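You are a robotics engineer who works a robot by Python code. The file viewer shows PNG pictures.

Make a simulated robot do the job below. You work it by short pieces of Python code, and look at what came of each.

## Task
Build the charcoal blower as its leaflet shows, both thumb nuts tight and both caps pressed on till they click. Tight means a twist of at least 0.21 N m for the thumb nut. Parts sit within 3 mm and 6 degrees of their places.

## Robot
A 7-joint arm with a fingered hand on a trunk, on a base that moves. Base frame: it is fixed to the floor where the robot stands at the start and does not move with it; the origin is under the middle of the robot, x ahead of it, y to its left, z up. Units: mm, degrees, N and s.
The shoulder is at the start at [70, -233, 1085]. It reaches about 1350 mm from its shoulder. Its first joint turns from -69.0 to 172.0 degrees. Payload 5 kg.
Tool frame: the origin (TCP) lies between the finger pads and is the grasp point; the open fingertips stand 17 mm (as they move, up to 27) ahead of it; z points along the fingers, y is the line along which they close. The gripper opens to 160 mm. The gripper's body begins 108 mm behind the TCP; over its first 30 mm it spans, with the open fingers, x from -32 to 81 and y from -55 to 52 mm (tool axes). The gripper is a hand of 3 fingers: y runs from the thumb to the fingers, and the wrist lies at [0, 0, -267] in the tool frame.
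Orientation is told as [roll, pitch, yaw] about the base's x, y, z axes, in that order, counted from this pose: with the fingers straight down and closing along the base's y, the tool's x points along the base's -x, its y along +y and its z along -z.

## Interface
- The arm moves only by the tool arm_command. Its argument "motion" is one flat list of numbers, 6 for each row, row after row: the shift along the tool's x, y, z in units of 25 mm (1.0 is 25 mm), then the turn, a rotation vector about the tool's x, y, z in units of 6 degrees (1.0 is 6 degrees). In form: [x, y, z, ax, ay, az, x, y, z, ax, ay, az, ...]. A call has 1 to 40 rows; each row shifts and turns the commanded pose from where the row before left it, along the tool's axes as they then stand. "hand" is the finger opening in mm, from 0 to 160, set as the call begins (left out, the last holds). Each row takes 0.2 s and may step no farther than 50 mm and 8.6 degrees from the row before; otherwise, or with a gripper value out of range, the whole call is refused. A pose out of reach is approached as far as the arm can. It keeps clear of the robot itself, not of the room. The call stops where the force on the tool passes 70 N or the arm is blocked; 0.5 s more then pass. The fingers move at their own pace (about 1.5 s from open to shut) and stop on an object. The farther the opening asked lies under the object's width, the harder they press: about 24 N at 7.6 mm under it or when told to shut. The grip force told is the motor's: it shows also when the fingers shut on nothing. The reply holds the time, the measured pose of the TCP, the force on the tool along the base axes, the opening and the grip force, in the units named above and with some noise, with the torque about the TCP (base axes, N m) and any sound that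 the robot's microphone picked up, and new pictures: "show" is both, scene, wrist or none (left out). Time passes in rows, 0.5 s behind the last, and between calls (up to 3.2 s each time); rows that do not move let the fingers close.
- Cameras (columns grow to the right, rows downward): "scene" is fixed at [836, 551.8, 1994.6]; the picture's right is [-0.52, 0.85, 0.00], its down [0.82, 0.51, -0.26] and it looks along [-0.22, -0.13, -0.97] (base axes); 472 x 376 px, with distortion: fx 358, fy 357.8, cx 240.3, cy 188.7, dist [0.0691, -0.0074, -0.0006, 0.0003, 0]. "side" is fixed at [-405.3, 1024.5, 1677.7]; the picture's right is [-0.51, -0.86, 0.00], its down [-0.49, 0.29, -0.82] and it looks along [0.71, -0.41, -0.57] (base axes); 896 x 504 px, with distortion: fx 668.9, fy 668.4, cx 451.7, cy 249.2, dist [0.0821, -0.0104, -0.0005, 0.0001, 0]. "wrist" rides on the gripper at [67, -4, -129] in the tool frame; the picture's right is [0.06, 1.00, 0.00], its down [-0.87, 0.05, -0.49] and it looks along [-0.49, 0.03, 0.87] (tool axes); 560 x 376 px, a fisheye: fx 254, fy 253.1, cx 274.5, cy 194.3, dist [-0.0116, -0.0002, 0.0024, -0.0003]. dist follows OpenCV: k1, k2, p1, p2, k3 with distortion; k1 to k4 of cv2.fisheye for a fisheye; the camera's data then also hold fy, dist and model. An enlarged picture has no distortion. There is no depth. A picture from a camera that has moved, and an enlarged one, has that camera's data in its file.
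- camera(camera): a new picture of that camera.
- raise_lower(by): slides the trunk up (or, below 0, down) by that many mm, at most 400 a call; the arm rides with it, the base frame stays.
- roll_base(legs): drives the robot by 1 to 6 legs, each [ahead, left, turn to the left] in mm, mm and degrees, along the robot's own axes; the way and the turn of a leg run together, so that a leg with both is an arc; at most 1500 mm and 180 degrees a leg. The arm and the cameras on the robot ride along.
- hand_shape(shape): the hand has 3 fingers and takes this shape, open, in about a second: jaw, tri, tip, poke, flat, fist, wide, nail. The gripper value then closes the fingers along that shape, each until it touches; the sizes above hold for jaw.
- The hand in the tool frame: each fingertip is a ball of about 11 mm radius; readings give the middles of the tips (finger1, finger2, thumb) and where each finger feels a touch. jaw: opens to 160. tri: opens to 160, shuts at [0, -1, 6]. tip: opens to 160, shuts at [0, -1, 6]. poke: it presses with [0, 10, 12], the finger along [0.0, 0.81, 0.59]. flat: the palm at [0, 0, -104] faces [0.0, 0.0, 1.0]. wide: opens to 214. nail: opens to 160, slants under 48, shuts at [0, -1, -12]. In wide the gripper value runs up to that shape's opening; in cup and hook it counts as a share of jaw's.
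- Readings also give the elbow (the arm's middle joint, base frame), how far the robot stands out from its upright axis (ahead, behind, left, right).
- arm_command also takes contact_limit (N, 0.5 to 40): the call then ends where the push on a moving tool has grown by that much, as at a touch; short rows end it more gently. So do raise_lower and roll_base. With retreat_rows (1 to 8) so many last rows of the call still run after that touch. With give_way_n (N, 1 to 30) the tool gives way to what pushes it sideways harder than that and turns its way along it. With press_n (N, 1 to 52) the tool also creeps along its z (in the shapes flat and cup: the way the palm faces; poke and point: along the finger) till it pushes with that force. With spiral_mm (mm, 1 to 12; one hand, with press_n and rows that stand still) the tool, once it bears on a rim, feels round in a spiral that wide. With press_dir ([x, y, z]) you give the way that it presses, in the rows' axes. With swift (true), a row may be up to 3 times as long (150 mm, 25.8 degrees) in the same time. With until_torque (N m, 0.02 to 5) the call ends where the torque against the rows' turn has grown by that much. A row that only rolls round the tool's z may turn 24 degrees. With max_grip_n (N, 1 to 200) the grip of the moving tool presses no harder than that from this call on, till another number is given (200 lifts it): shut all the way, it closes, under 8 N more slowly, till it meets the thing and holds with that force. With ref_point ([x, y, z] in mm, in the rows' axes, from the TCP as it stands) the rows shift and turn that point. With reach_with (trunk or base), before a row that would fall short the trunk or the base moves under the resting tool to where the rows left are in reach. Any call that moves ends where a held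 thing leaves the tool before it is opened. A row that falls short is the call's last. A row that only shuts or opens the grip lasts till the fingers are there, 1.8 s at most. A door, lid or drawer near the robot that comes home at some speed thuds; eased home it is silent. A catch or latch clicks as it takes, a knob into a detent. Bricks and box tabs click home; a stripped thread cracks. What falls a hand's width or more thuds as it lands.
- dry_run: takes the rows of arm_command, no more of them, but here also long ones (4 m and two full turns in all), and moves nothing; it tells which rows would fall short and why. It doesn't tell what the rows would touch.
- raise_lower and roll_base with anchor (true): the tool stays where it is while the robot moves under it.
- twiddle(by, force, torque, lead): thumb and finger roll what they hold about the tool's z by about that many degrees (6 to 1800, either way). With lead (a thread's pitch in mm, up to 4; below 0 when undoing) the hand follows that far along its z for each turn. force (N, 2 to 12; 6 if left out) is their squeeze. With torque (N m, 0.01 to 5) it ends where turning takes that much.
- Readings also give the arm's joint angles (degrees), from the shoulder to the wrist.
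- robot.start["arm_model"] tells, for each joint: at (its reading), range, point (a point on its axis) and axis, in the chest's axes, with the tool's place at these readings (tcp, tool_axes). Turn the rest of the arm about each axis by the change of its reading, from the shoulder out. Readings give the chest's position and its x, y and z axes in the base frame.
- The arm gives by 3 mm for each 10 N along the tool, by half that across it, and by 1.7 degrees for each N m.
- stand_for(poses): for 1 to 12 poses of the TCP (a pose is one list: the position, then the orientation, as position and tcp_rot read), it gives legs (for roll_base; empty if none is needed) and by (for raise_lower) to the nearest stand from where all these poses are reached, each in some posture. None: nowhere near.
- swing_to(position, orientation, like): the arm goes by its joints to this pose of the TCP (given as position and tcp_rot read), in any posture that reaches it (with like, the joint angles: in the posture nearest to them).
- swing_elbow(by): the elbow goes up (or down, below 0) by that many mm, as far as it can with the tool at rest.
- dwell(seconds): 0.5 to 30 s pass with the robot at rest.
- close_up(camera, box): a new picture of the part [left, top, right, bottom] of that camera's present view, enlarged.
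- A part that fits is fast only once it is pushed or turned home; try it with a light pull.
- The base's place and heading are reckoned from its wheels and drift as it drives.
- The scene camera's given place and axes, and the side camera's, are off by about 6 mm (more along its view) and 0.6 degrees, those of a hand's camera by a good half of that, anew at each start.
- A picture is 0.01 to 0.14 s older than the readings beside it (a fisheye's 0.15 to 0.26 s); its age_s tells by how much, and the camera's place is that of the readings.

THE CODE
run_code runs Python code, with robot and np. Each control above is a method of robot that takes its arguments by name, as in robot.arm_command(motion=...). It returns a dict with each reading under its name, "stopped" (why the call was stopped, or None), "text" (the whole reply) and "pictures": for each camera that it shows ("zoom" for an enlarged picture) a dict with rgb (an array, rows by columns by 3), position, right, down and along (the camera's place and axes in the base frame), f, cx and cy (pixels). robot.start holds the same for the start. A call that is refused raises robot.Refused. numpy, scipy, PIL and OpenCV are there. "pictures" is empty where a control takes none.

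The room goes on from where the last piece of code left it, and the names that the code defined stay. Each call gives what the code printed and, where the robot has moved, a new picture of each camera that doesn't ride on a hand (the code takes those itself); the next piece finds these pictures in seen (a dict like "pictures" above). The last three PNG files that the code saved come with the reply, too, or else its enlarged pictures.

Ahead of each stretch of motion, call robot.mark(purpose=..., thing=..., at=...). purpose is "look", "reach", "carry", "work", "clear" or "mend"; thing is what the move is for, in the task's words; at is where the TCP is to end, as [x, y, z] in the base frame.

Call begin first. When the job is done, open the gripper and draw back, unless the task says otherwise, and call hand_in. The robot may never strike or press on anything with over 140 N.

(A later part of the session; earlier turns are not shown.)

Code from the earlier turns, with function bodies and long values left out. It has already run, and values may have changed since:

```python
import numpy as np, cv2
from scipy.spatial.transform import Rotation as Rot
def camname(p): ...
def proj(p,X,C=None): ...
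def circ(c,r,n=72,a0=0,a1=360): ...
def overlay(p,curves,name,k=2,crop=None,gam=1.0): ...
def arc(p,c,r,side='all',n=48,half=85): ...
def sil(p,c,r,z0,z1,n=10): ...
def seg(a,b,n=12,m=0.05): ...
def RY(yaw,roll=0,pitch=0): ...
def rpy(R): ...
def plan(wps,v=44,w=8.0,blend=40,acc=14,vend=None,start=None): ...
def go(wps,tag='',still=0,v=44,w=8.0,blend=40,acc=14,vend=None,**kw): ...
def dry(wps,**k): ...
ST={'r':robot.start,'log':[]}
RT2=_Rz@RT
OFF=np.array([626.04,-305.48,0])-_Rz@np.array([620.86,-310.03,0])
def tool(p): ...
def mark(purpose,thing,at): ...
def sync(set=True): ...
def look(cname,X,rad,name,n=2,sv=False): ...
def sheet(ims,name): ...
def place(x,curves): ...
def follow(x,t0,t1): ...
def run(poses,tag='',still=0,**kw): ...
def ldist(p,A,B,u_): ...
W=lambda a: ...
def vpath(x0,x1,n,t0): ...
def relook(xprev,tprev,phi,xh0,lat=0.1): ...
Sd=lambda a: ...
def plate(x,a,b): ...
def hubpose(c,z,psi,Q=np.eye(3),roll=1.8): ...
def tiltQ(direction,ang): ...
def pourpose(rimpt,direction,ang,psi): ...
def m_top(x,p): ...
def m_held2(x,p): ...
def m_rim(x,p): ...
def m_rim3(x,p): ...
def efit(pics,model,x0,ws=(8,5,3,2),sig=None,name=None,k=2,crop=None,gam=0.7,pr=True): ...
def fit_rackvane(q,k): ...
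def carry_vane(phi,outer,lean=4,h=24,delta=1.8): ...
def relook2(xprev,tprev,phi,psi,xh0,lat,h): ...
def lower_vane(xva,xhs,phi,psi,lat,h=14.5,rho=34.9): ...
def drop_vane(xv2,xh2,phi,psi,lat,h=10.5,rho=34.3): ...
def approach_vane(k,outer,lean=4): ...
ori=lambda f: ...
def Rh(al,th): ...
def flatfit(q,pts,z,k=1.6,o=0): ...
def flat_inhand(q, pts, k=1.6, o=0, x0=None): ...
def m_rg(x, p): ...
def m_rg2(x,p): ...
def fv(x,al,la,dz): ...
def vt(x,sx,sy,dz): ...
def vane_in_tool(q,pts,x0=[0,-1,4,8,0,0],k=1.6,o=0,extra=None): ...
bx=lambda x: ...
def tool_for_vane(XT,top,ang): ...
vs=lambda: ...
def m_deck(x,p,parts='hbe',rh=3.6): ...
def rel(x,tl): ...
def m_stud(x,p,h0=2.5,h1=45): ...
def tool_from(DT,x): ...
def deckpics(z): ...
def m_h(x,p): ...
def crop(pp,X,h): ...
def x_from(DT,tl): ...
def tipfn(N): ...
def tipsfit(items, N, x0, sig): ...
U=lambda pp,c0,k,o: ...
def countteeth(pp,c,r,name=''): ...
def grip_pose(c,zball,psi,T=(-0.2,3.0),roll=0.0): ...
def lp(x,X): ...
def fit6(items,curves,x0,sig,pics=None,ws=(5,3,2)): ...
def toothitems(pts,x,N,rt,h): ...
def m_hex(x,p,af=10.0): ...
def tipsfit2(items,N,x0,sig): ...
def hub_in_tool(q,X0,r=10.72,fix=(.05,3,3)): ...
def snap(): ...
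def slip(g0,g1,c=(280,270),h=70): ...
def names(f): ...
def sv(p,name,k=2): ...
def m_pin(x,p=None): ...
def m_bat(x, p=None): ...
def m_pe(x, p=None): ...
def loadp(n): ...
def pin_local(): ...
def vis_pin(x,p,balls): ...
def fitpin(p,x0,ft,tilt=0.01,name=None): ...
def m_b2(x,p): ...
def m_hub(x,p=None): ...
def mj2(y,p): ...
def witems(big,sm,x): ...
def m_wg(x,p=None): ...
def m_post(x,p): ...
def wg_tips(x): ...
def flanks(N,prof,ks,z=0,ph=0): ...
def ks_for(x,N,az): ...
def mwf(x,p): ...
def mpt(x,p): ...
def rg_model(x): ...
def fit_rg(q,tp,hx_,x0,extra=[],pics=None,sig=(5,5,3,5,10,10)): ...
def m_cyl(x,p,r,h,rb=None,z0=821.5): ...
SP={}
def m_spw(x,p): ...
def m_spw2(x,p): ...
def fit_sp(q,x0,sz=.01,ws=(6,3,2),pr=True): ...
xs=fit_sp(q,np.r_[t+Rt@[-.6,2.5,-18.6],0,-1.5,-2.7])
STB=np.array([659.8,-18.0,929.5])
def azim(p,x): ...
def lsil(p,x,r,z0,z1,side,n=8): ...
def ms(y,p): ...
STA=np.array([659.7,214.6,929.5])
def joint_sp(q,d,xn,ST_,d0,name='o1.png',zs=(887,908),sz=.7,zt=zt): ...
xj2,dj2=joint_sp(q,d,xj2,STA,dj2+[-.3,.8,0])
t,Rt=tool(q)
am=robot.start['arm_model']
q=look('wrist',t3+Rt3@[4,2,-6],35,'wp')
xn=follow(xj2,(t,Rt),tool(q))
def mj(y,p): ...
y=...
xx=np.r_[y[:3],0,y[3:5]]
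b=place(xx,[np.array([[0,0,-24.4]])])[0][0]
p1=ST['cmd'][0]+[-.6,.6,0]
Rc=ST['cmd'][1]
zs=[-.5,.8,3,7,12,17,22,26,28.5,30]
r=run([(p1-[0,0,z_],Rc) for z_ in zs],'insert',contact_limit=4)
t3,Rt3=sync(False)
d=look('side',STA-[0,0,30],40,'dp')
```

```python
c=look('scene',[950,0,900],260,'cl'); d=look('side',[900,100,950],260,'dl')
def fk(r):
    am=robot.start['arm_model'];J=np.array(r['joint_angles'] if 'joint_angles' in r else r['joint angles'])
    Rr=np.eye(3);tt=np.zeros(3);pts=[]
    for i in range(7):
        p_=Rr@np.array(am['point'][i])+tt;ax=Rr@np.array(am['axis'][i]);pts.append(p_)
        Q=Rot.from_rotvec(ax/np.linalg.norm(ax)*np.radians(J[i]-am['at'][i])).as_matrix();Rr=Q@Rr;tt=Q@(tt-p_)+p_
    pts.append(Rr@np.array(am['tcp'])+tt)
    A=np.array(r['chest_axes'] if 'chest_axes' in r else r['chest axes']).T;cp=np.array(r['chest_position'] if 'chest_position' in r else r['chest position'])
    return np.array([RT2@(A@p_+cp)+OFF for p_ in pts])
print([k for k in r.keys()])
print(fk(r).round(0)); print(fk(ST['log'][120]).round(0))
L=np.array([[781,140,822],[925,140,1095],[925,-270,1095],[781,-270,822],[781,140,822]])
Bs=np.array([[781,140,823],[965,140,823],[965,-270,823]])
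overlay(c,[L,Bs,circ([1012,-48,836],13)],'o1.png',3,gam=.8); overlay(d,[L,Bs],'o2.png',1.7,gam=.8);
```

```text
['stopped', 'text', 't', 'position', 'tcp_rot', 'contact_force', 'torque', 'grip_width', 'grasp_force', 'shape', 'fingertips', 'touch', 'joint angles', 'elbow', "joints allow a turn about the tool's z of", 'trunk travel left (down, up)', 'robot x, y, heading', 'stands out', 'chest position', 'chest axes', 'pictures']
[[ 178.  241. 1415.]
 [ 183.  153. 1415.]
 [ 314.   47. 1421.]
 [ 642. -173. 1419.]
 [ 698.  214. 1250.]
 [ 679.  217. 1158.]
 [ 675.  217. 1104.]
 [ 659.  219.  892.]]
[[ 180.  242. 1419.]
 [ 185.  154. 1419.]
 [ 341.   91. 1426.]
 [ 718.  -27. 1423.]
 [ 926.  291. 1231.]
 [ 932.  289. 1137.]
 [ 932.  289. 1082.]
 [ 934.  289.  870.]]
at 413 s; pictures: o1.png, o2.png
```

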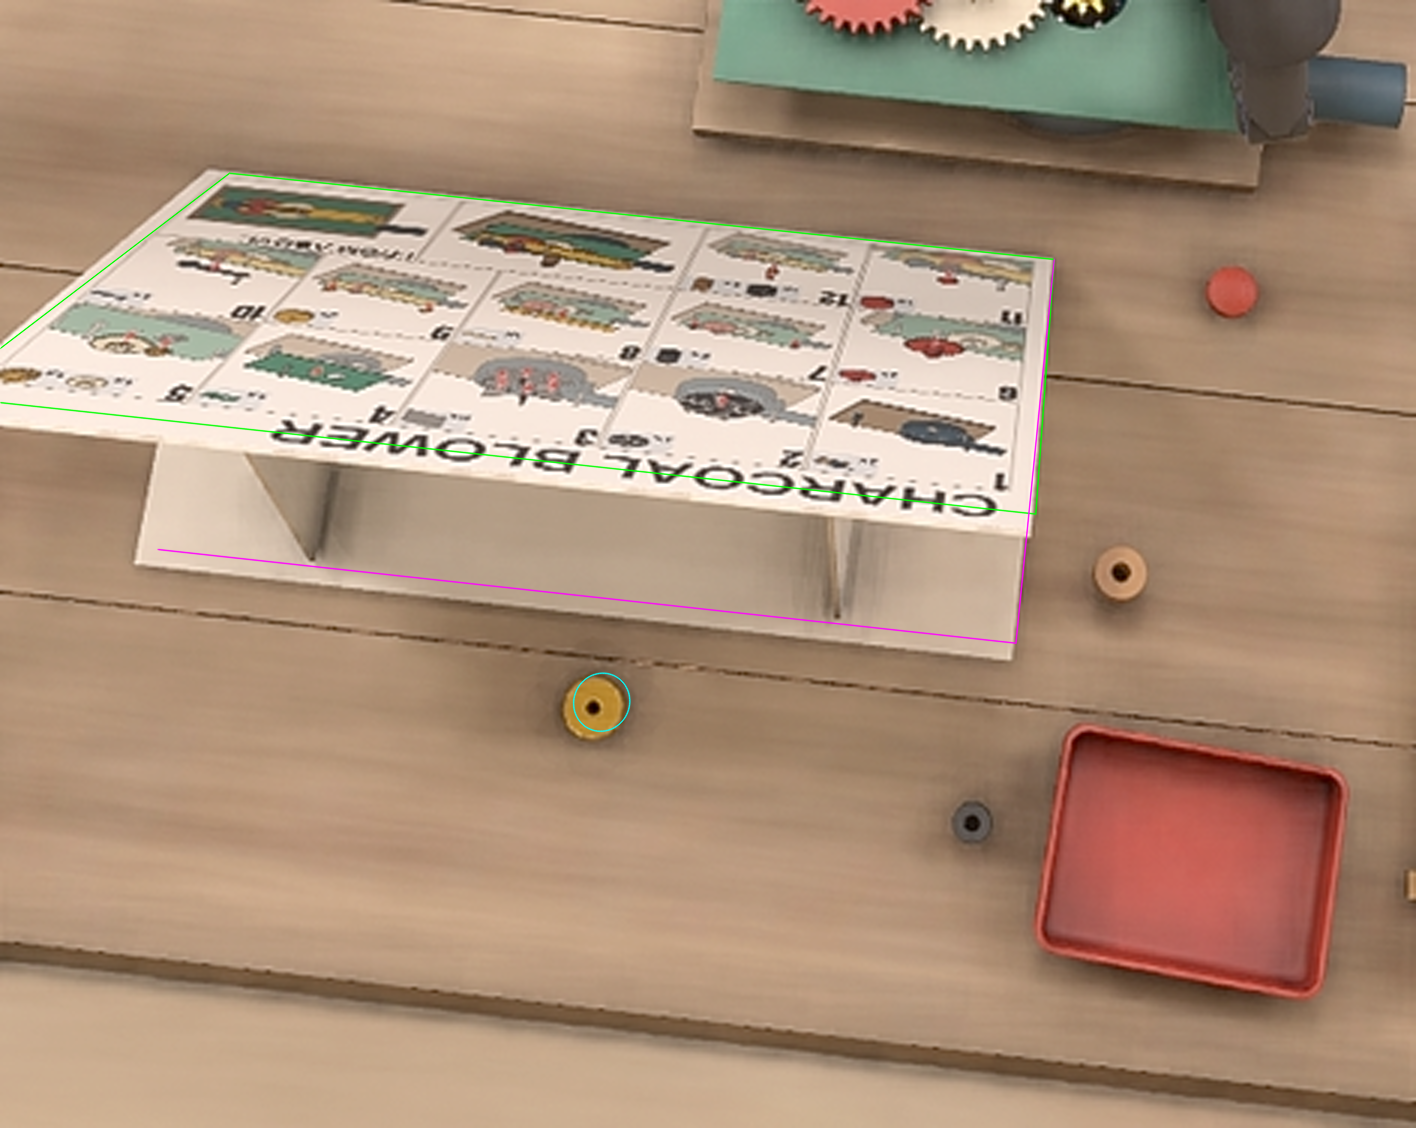

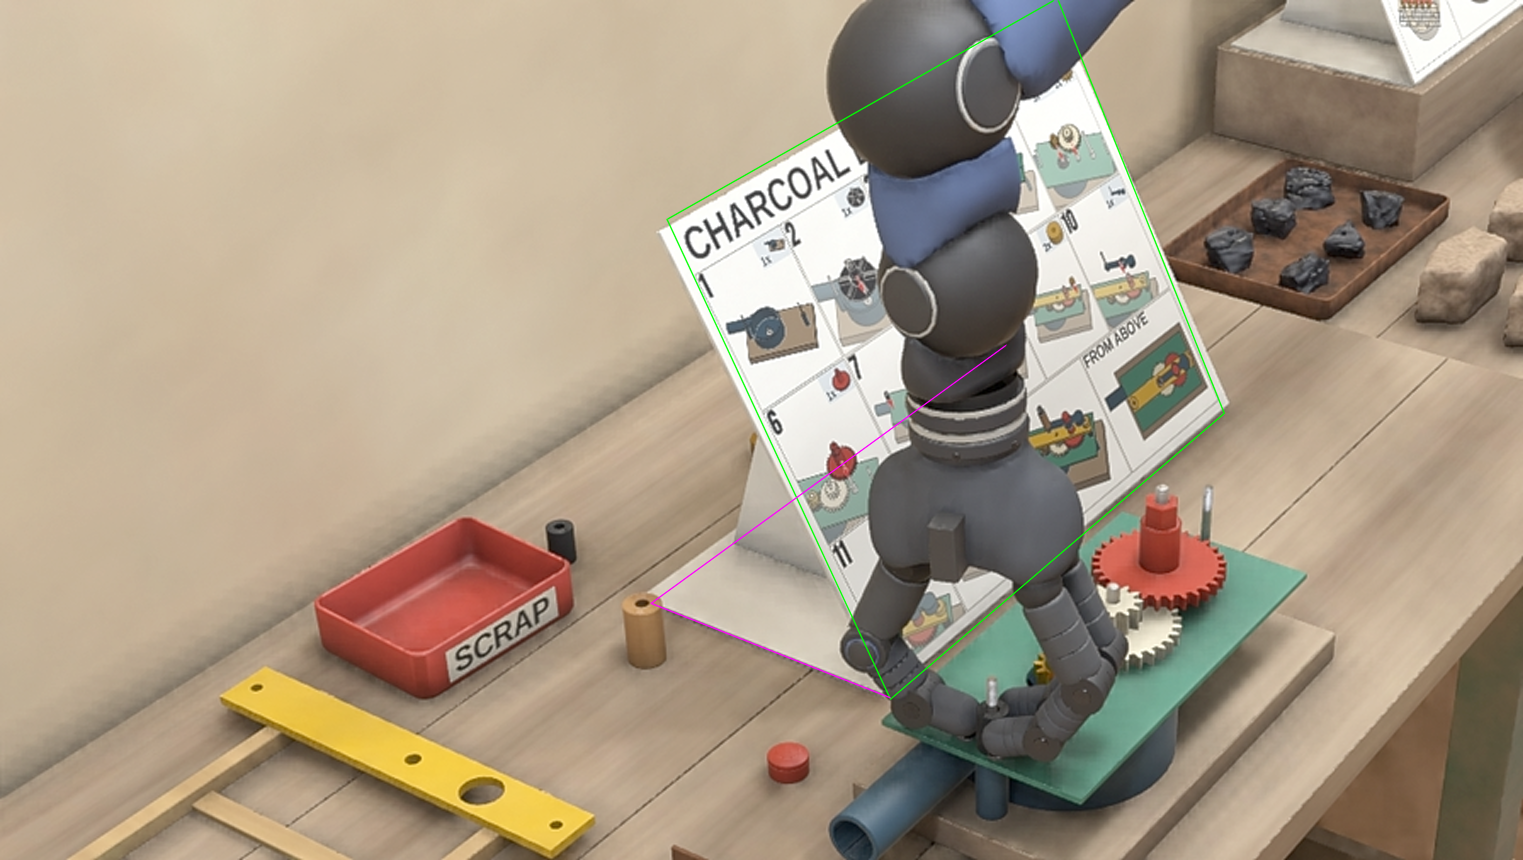

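```python
p0,R0_=ST['cmd']
mark('clear','spacer',p0+[0,0,52])
Rs=RY(90); ps_=SP['s2'][:3]+[1.5,1.5,-.3]-Rs@[0,2.6,-19]
wps=[(p0+[0,0,62],RY(104,3,-1)),([900,285,935],RY(95)),([1056,250,905],Rs),(ps_+[0,0,62],Rs),(ps_,Rs)]
dry(wps,v=42,blend=[14,70,60,28],vend=5)
r=run([],'release',still=1,hand=27)
mark('reach','spacer',ps_)
ps=plan(wps,v=42,blend=[14,70,60,28],vend=5)
r=run(ps[:-4],'tospacer2')
F=fk(r);print(F.round(0))
```

```text
21 every row is in reach
fingertips at the last pose, as now bent (base frame): [[889.0, 549.0, 840.0], [875.0, 575.0, 840.0], [907.0, 574.0, 841.0]]
release t 414.6 p [661.3 218.4 887.9] rpy [  4.1  -1.8 105.2] F [0.2 0.2 0.3] T [ 0.01  0.   -0.01] w 25.5 g 0.1  ['mean force: [-0.13, -0.17, 0.21]']
tospacer2 t 418.6 p [1052.   131.8  869.8] rpy [ 0.1 -0.1 90. ] F [-0.   1.1 -0.4] T [0.01 0.   0.03] w 25.5 g 0.1  []
[[ 180.  241. 1422.]
 [ 184.  153. 1422.]
 [ 336.   80. 1422.]
 [ 705.  -60. 1405.]
 [1035.  146. 1234.]
 [1048.  133. 1141.]
 [1048.  133. 1086.]
 [1049.  133.  875.]]
at 419 s; pictures: scene, side
```

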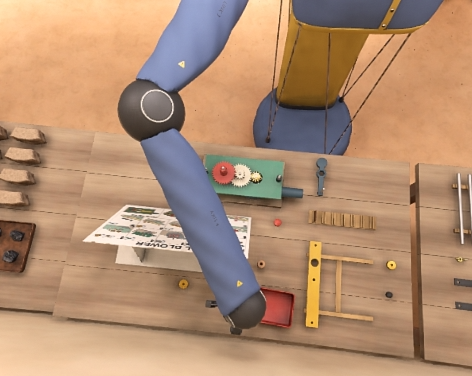

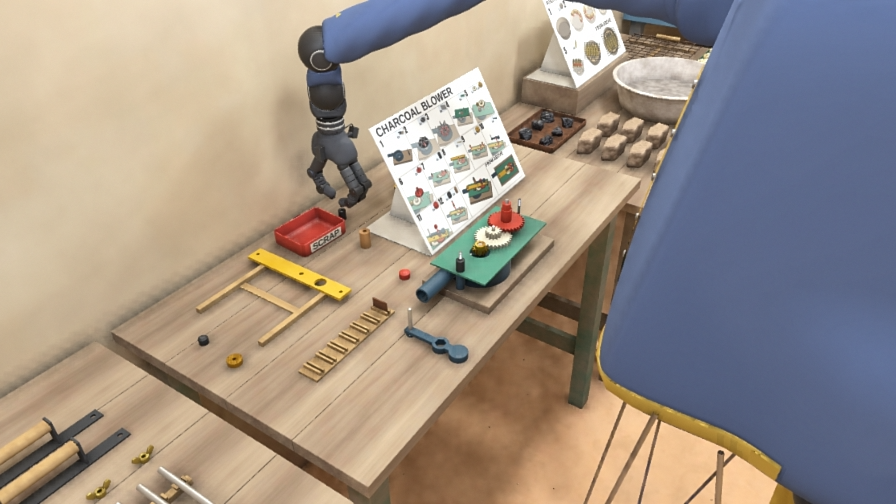

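```python
t,Rt=sync(False)
q=look('wrist',SP['s2'][:3]-[0,0,8],42,'wp'); qn=look('wrist',[1015,-52,832],50,'wn2')
xs=efit([q],m_spw2,np.r_[SP['s2'][:3]+[1.5,1.5,-.3],0,0,0,8.64],ws=(16,10,5,3,2),sig=[5,5,1,.01,.01,.01,.01])
print((xs[:3]-t)@Rt)
sheet([overlay(q,m_spw2(xs,q),None,1.6,gam=.7),overlay(qn,[],None,1.6,gam=.7)],'o1.png')
```

```text
true [1051.7  131.1  868.9] [-0.01 -0.11 90.05] -cmd [-0.2  0.5  0.9] -read [-0.3 -0.7 -0.9]
Traceback (most recent call last):
  File "code225", line 3, in <module>
    q=look('wrist',SP['s2'][:3]-[0,0,8],42,'wp'); qn=look('wrist',[1015,-52,832],50,'wn2')
                                                     ~~~~^^^^^^^^^^^^^^^^^^^^^^^^^^^^^^^^^
  File "code2", line 17, in zoom
    return robot.close_up(camera=cam,box=box)['pictures']['zoom']
           ~~~~~~~~~~~~~~^^^^^^^^^^^^^^^^^^^^
Refused: -19.27731492957082 is not a number from 0 to 376
at 419 s; pictures: 1286_zoom.png, 1287_zoom.png
```

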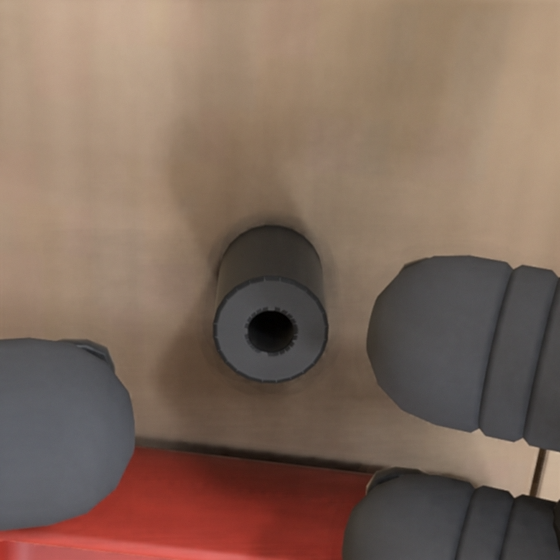

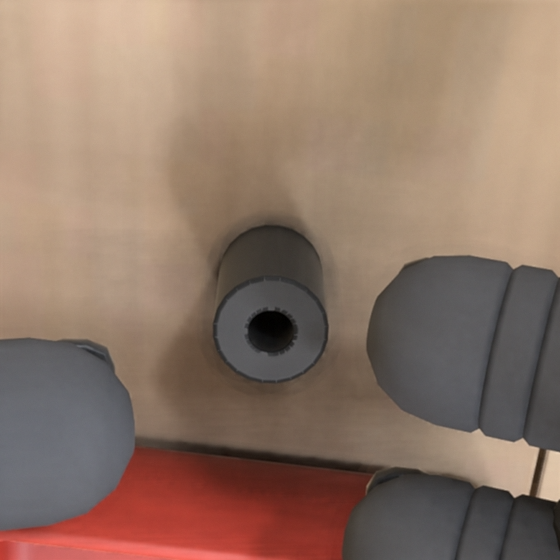

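```python
xs=efit([q],m_spw2,np.r_[SP['s2'][:3]+[1.5,1.5,-.3],0,0,0,8.64],ws=(16,10,5,3,2),sig=[5,5,1,.01,.01,.01,.01])
print((xs[:3]-t)@Rt)
ST['cmd']=(t,ST['cmd'][1])
pg=np.r_[xs[:2],845.3]-Rs@[0,2.7,-19.3]; print(pg-t)
r=go([(pg+[0,0,25],Rs),(pg,Rs)],'down',v=18,acc=7,blend=6,vend=4,still=2)
t,Rt=sync(False)
q=look('wrist',t+Rt@[0,2,-14],30,'wp')
xs=efit([q],m_spw2,np.r_[t+Rt@[0,2.7,-19],0,0,0,8.64],ws=(22,12,6,3,2),sig=[5,5,1.5,.01,.01,.01,.01],name='o1.png',k=1.4)
e=(xs[:3]-t)@Rt; print(e)
```

```text
fit [1048.73  130.95  846.81   -0.     -0.     -0.      8.64] n 65 med 0.81 inl 0.57
[ 0.19091593  2.92948427 22.12012908]
[ -0.22646893  -0.14976893 -42.93203041]
down t 420.3 p [1051.3  132.2  826.2] rpy [ 0.1 -0.1 90. ] F [-0.2  0.2  0.4] T [ 0.01  0.   -0.03] w 25.5 g 0.0  ['mean force: [-0.31, 0.23, -0.26]']
true [1051.3  131.1  824.9] [ 0.01 -0.17 90.09] -cmd [-0.1  0.2 -1.1] -read [ 0.  -1.1 -1.3]
fit [1048.97  131.44  844.52    0.     -0.     -0.      8.64] n 57 med 0.53 inl 0.74
[ -0.36828377   2.32604525 -19.61582525]
at 420 s; pictures: scene, side, o1.png
```

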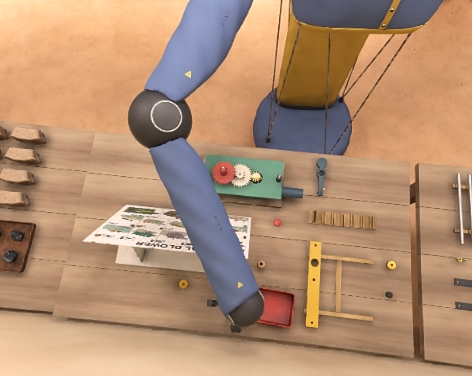

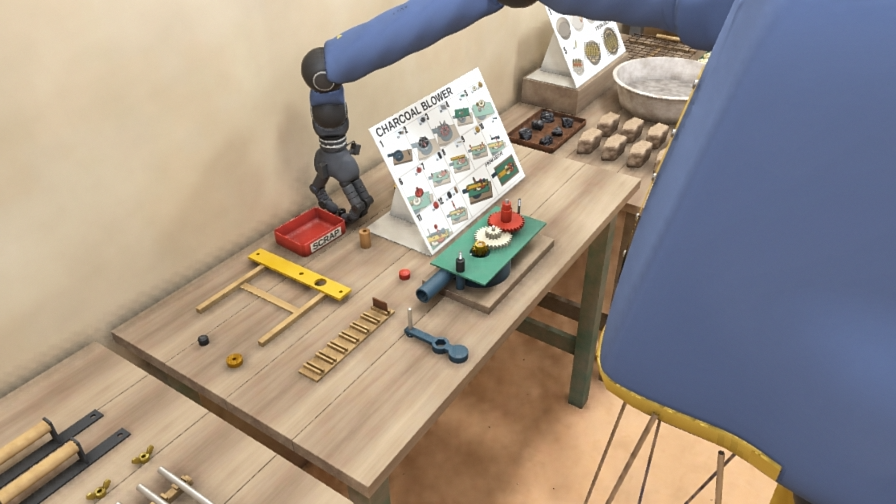

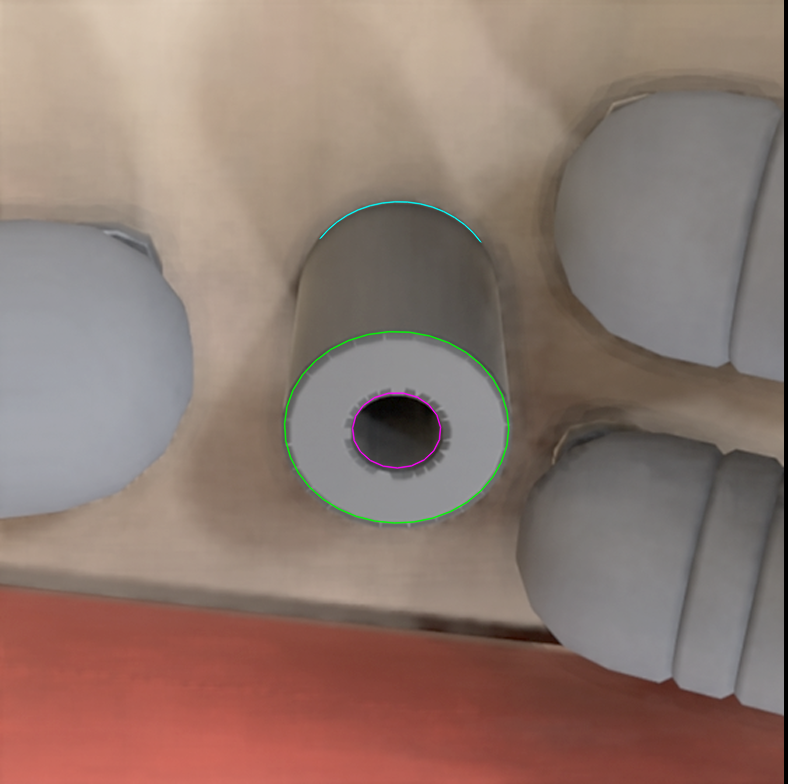

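```python
ST['cmd']=(t,ST['cmd'][1])
r=run([(t+Rt@[-.2,-.3,0],ST['cmd'][1])],'close',still=4,hand=0,max_grip_n=5)
print(r['fingertips'])
g0,z0=snap()
mark('carry','spacer',[660,-18,905])
r=run([(ST['cmd'][0]+[0,0,z_],ST['cmd'][1]) for z_ in(3,9)],'test')
g1,z1=snap(); t,Rt=tool(z1)
c0=proj(z1,t+Rt@[0,2.7,-19])[0].round().astype(int)
sl=slip(g0,g1,tuple(c0),45);print(sl, r['fingertips'])
q=look('wrist',t+Rt@[0,2,-14],30,'wp')
def m_sph(x,p):
    az=azim(p,x)
    return place(x,[circ([0,0,-.35],8.64,36),circ([0,0,-.3],3.4,20),circ([0,0,-24.4],8.64,16,az+8,az+75)])
def fit_sp(q,x0,sz=.01,ws=(6,3,2),pr=True):
    t,Rt=tool(q)
    y=efit([q],lambda y,p:m_sph(np.r_[t+Rt@y[:3],0,y[3],y[4]],p),np.r_[(x0[:3]-t)@Rt,x0[4:6]],ws=ws,sig=[5,5,sz,4,4],pr=pr)
    return np.r_[t+Rt@y[:3],0,y[3],y[4]]
xs=fit_sp(q,np.r_[t+Rt@[0,2.6,-19.8],0,0,-2],sz=.5,ws=(14,8,4,2))
overlay(q,m_sph(xs,q),'o1.png',1.5,gam=.7);
```

```text
close t 422.3 p [1051.3  132.3  826.2] rpy [ 0.1 -0.1 90. ] F [ 0.6 -0.5 -0.1] T [-0.01  0.02  0.03] w 4.9 g 3.6  ['mean force: [0.11, -0.05, -0.05]', 'touch: [[7.6, 5.6, -12.2], [-7.4, 7.0, -12.0], [1.4, -5.7, -12.7]]']
[[14.6, 12.0, -12.2], [-14.3, 12.0, -11.2], [1.0, -16.6, -12.7]]
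test t 423.1 p [1051.9  132.5  835.1] rpy [ 0.1 -0.1 90. ] F [-0.6 -0.4 -0.8] T [ 0.02 -0.05  0.  ] w 4.8 g 4.5  ['touch: [[8.7, 5.9, -12.2], [-7.9, 6.3, -11.7], [-0.2, -6.4, -13.0]]']
(-2.88, -0.64, 1.0) [[14.6, 12.0, -12.2], [-14.7, 11.6, -12.4], [1.0, -16.6, -12.7]]
fit [  0.04   2.49 -19.96  -0.89  -2.94] n 57 med 0.58 inl 0.72
at 423 s; pictures: scene, side, o1.png
```

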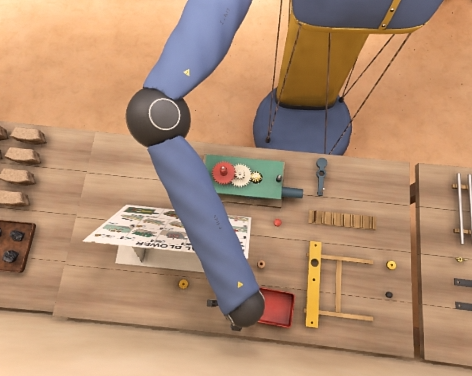

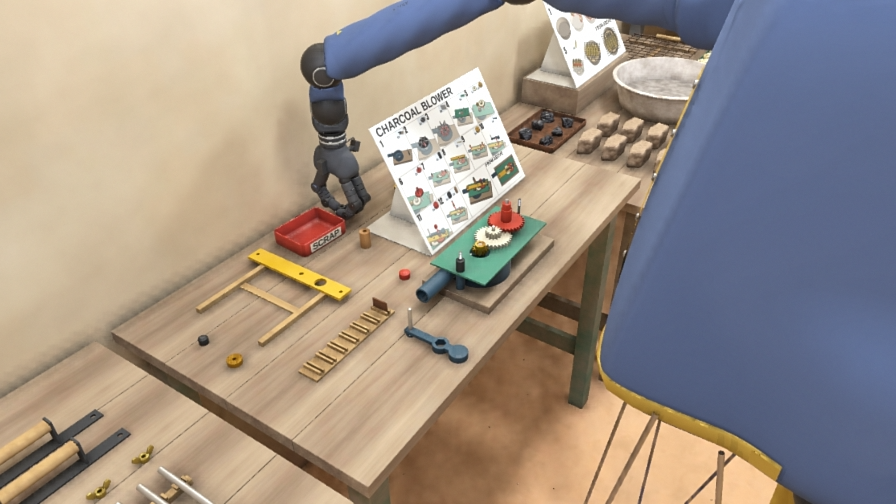

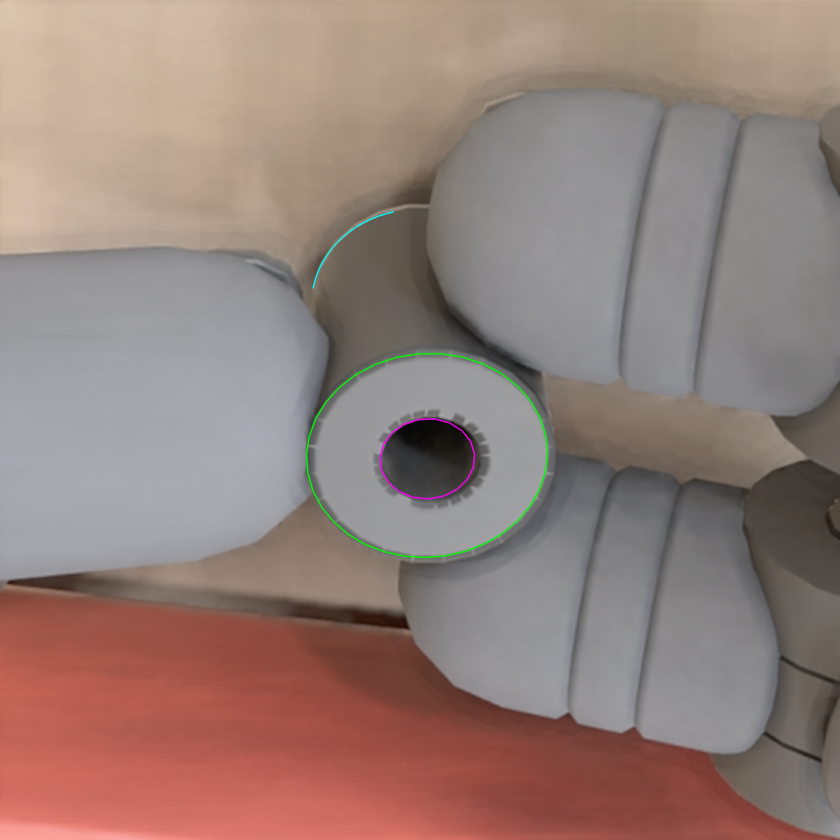

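```python
DS=rel(np.r_[xs[:4],-.4,-2.9],(t,Rt)); ST['cmd']=(t,ST['cmd'][1])
xg=np.r_[STB+[1.0,1.8,24.4+5.5],12,0,0]
pg,Rg=tool_from(DS,xg); print(pg,rpy(Rg))
wps=[(t+[2,0,55],Rs),([1056,255,912],Rs),([890,290,955],RY(94)),([700,190,985],RY(100,2)),(pg+[0,0,46],Rg),(pg,Rg)]
r=go(wps,'carry',v=44,blend=[22,60,70,70,26],acc=11,vend=5,still=2)
print(r['fingertips'])
t,Rt=sync(False)
q=look('wrist',t+Rt@[8,2,0],35,'wp'); d=look('side',STB+[0,0,12],30,'dp')
xn=x_from(DS,tool(q))
xstb=efit([d],lambda x,p: sil(p,[x[0],STB[1]],2.9,908,922,14),[659.8],ws=(5,3,2))
ztb=efit([d],lambda x,p:[arc(p,[xstb[0],STB[1],x[0]],2.9,'front',24,60)],[914.7],ws=(5,3,2))[0]
sheet([overlay(q,m_sph(xn,q)+sil(q,STB+[1,1.8,0],2.85,887,914),None,1.8,gam=.7),overlay(d,ms(np.r_[xn[:3]-[1,1.8,0],0,0],d)+[arc(d,[xstb[0],STB[1],ztb],2.9,'front',24,60)],None,3,crop(d,STB+[0,0,6],150),.6)],'o1.png')
```

```text
[662.2183285  -15.69959083 939.3397207 ] [  2.87080835  -0.43488034 102.06903349]
carry t 428.4 p [661.8 -14.4 938.6] rpy [  2.9  -0.5 101.9] F [-0.4 -0.1 -0.7] T [-0.05  0.01  0.  ] w 4.8 g 5.5  ['mean force: [-0.05, 0.22, -0.3]', 'touch: [[8.8, 5.7, -11.8], [-8.4, 5.8, -12.7], [-0.1, -6.7, -12.6]]']
[[14.6, 12.0, -12.2], [-14.7, 11.6, -12.4], [1.0, -16.6, -12.7]]
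true [661.5 -15.  939.7] [  3.08  -0.61 101.79] -cmd [-0.8  0.7  0.4] -read [-0.3 -0.6  1.1]
fit [659.36] n 28 med 0.26 inl 1.0
fit [913.42] n 12 med 0.2 inl 0.83
at 428 s; pictures: scene, side, o1.png
```

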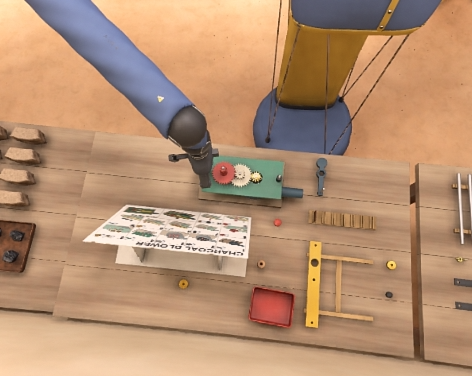

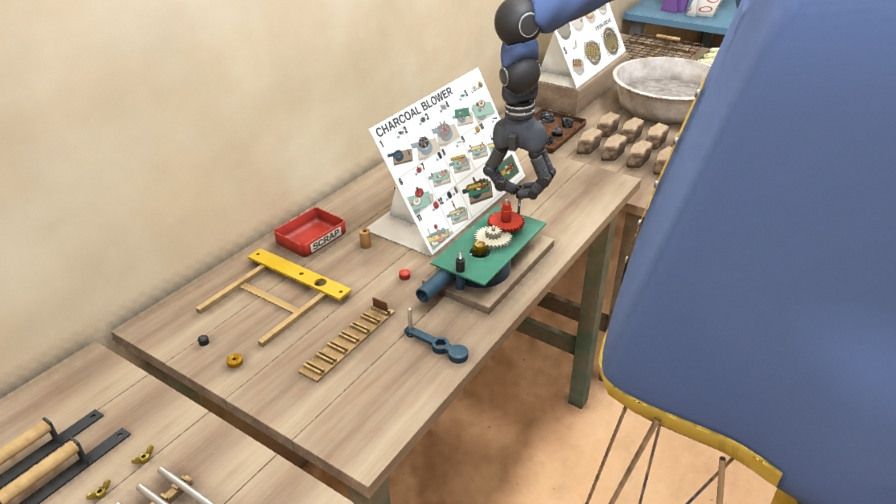

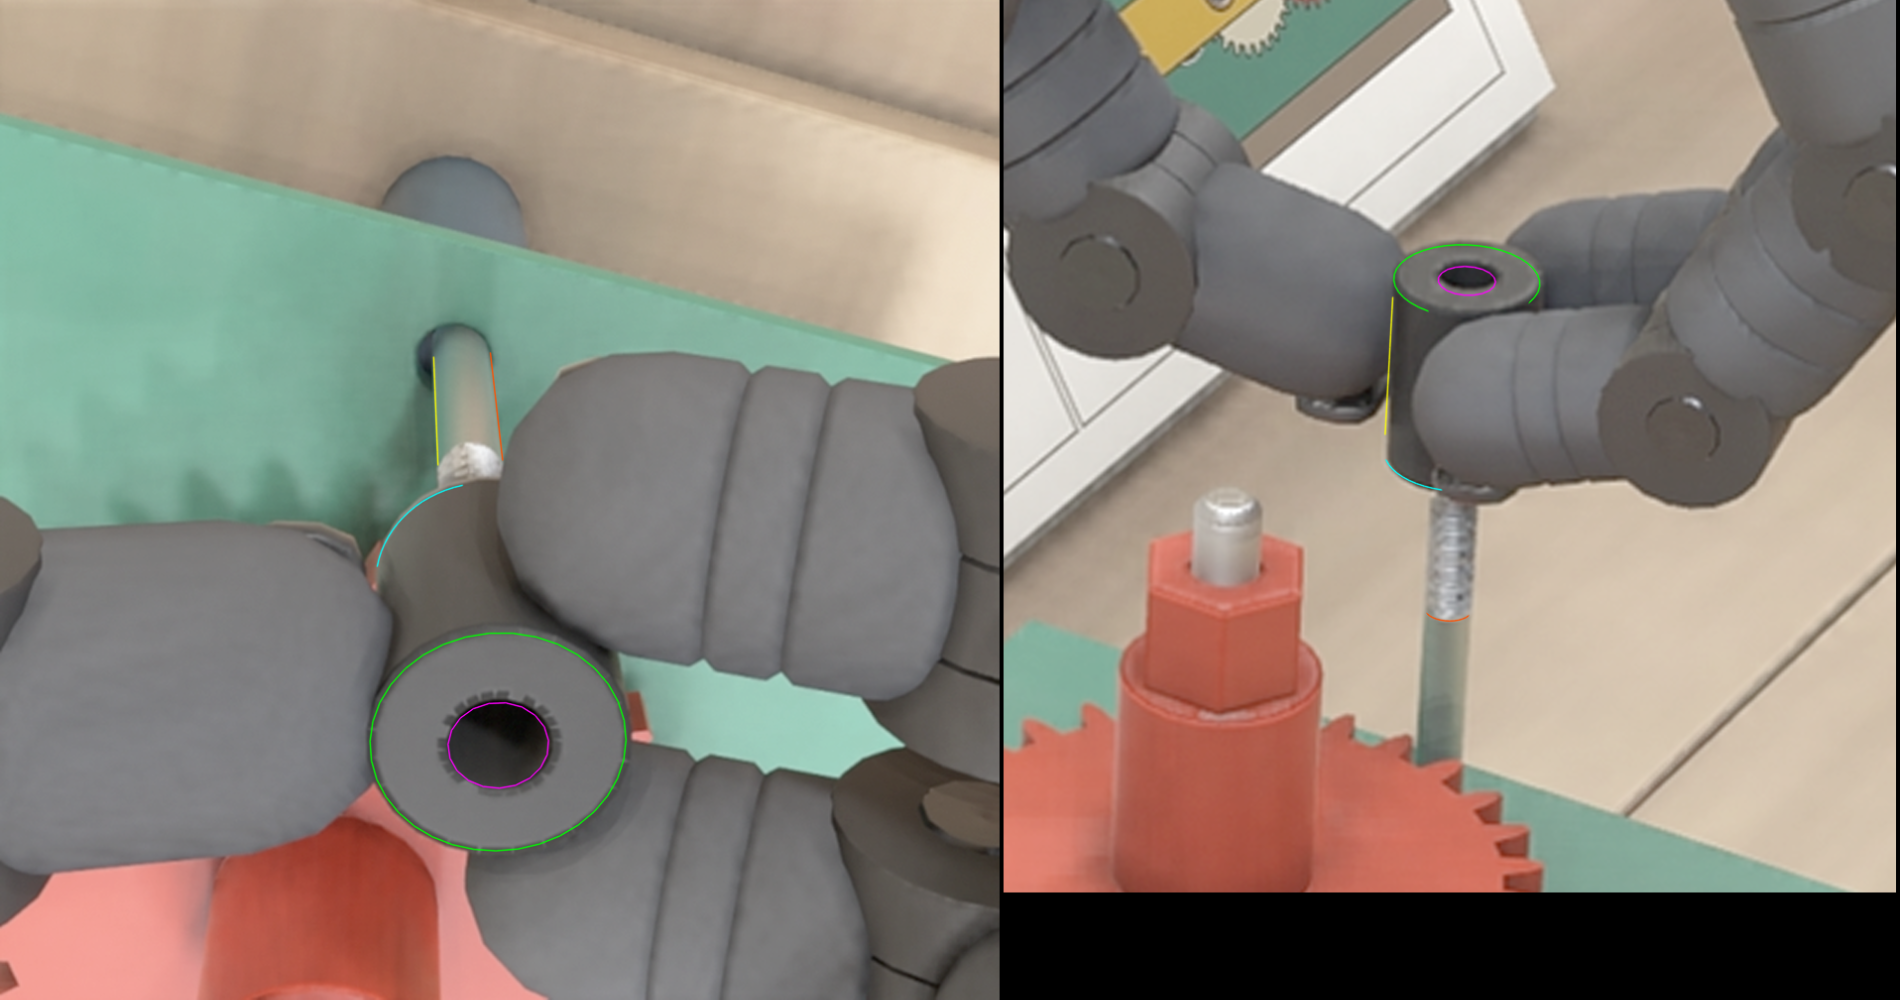

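```python
STB=np.array([xstb[0],-18.0,929.5])
xj2,dj2=joint_sp(q,d,xn,STB,[1.4,1.8,0],zt=ztb,sz=.5)
```

```text
fit [660.45 -15.77 960.09   1.05  -0.09   1.15   2.8    0.29] n 177 med 0.5 inl 0.77
bottom-stud [-0.03 -0.12  5.9 ] tilt [ 1.05 -0.09]
at 428 s; pictures: o1.png
```

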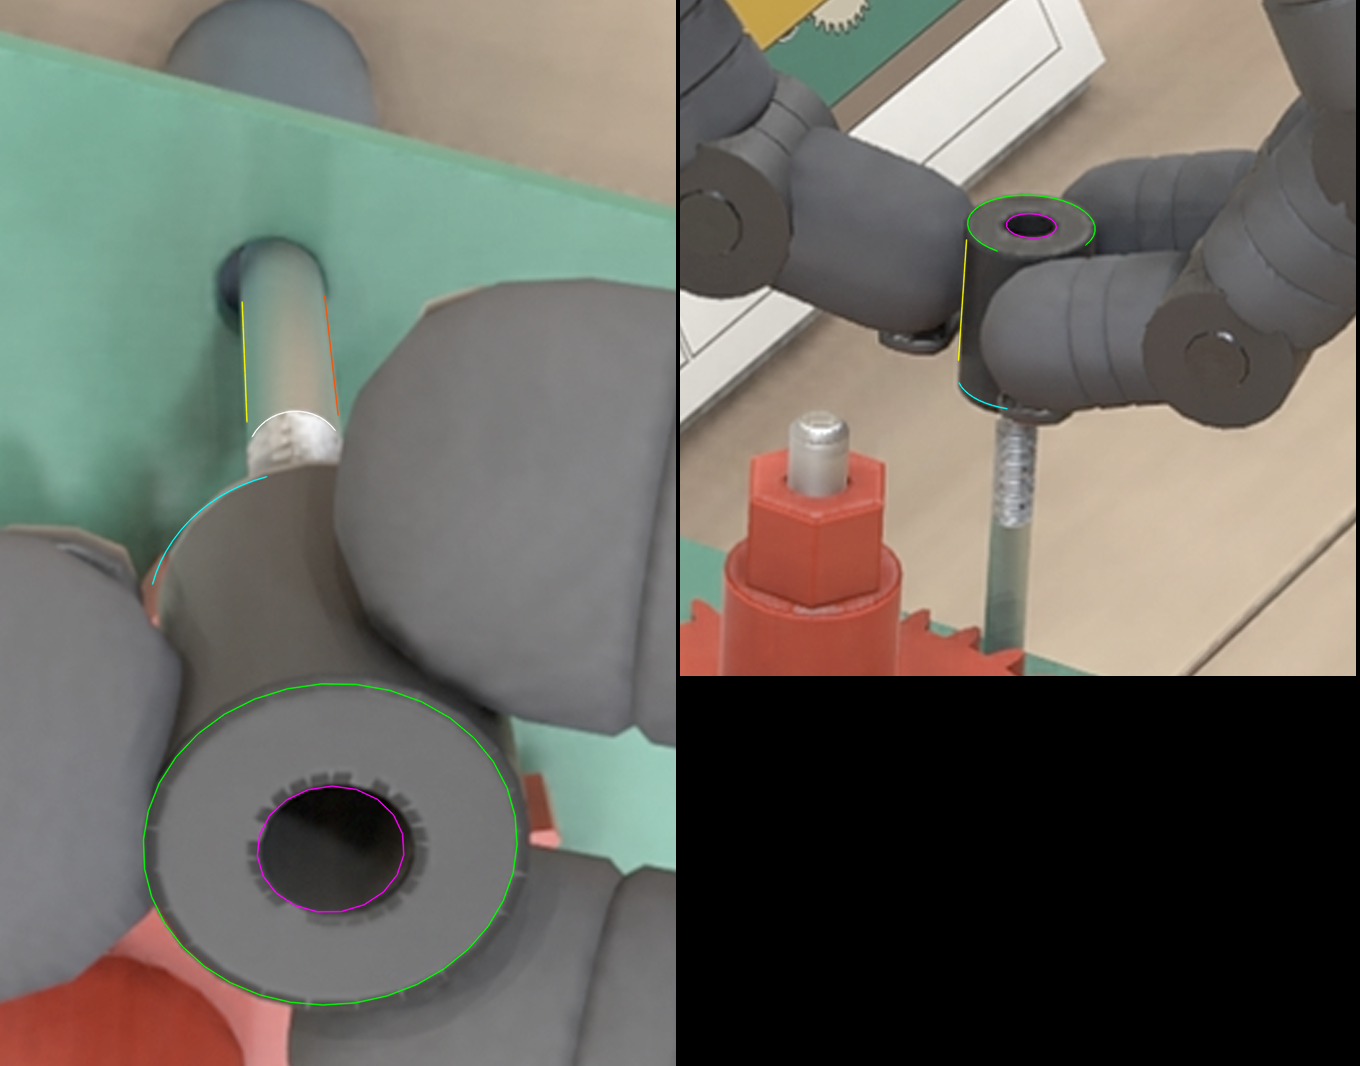

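```python
t,Rt=tool(q); Rc=ST['cmd'][1]; ST['cmd']=(t,Rc)
p1=t+[.2,.25,0]
mark('work','spacer',p1-[0,0,33])
zs=[1.5,4,6.5,9,12,15.5,18.5,21,23.5,27,30.5,33]
r=run([(p1-[0,0,z_],Rc) for z_ in zs],'insert',contact_limit=4)
t2,Rt2=sync(False); print('travel',t[2]-t2[2])
d=look('side',STB-[0,0,15],40,'dp'); q=look('wrist',t2+Rt2@[0,2,-14],35,'wp')
sheet([overlay(q,[],None,1.4,gam=.7),overlay(d,[],None,2.4,crop(d,STB-[0,0,15],170),.6)],'o1.png')
```

```text
insert t 431.2 p [663.1 -14.6 905.8] rpy [  2.9  -0.5 101.9] F [-0.3  0.5 -0.3] T [ 0.02 -0.02  0.  ] w 5.7 g 4.4  ['touch: [[9.0, 5.9, -12.3], [-7.9, 6.0, -11.7], [-0.3, -6.8, -12.9]]']
true [661.9 -15.4 905.3] [  2.89  -0.6  101.8 ] -cmd [ 0.2 -0.6 -1.4] -read [-1.2 -0.8 -0.5]
travel 34.44540423660885
at 431 s; pictures: scene, side, o1.png
```

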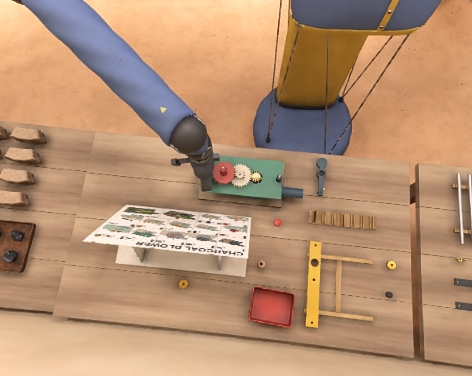

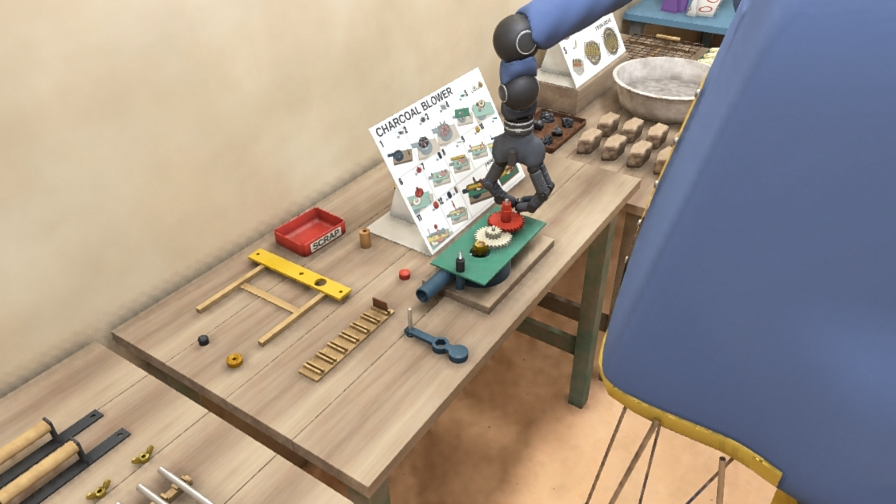

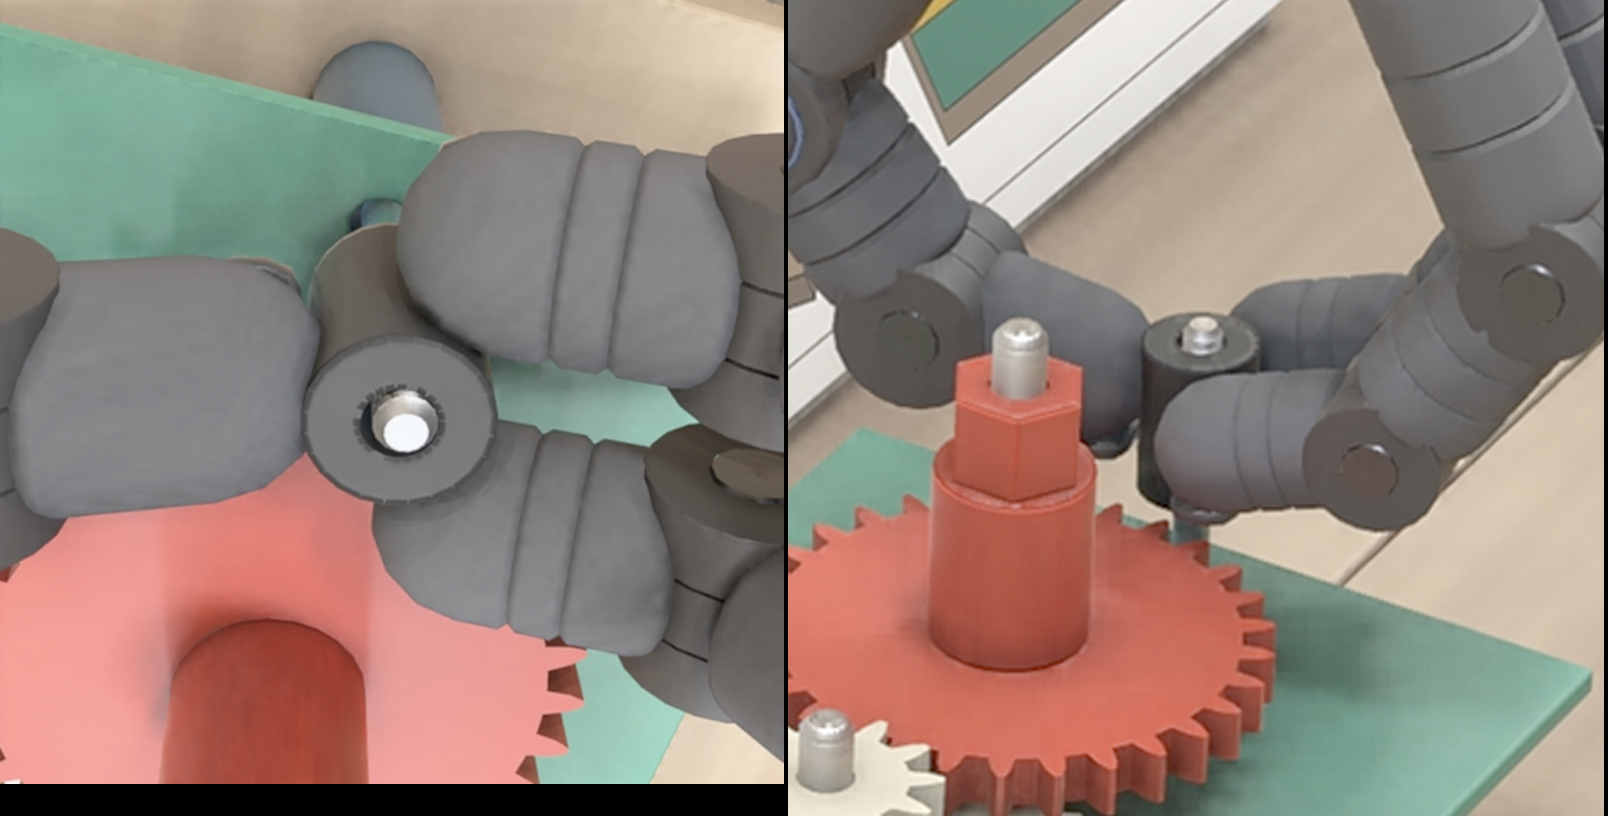

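```python
def br_local(G):
    # origin: mid-point between the end holes, on the top face; x along the bridge toward the end A
    L,wd,xb_,xm,rb,rm,re,Le=G
    return [circ([-L/2,0,0],re,16),circ([L/2,0,0],re,16),circ([xb_,0,0],rb,30),circ([xm,0,0],rm,16),seg([-Le/2,-wd/2,0],[Le/2,-wd/2,0],24,.02),seg([-Le/2,wd/2,0],[Le/2,wd/2,0],24,.02),seg([-Le/2,-wd/2,0],[-Le/2,wd/2,0],6,.1),seg([Le/2,-wd/2,0],[Le/2,wd/2,0],6,.1)]
c1=look('scene',[905,354,840],70,'cb1');c2=look('scene',[1035,354,840],70,'cb2');d1=look('side',[905,354,840],70,'db1');d2=look('side',[1035,354,840],70,'db2')
def mb(y,p): return place(np.r_[y[:4],0,0],br_local(y[4:]))
yb=efit([c1,c2,d1,d2],mb,[968.5,354,839.9,0,233,34,-62.3,-9.8,12.5,4.5,3.7,257],ws=(5,3,2),sig=[5,5,3,2,3,2,3,3,2,2,2,4])
sheet([overlay(p,mb(yb,p),None,2,gam=.8) for p in(c1,c2)],'o1.png');sheet([overlay(p,mb(yb,p),None,1.1,gam=.8) for p in(d1,d2)],'o2.png')
```

```text
fit [968.65 353.79 839.29  -0.   233.13  35.94 -61.73  -9.53  12.74   4.68   3.48 257.  ] n 439 med 0.25 inl 0.97
at 431 s; pictures: o1.png, o2.png
```

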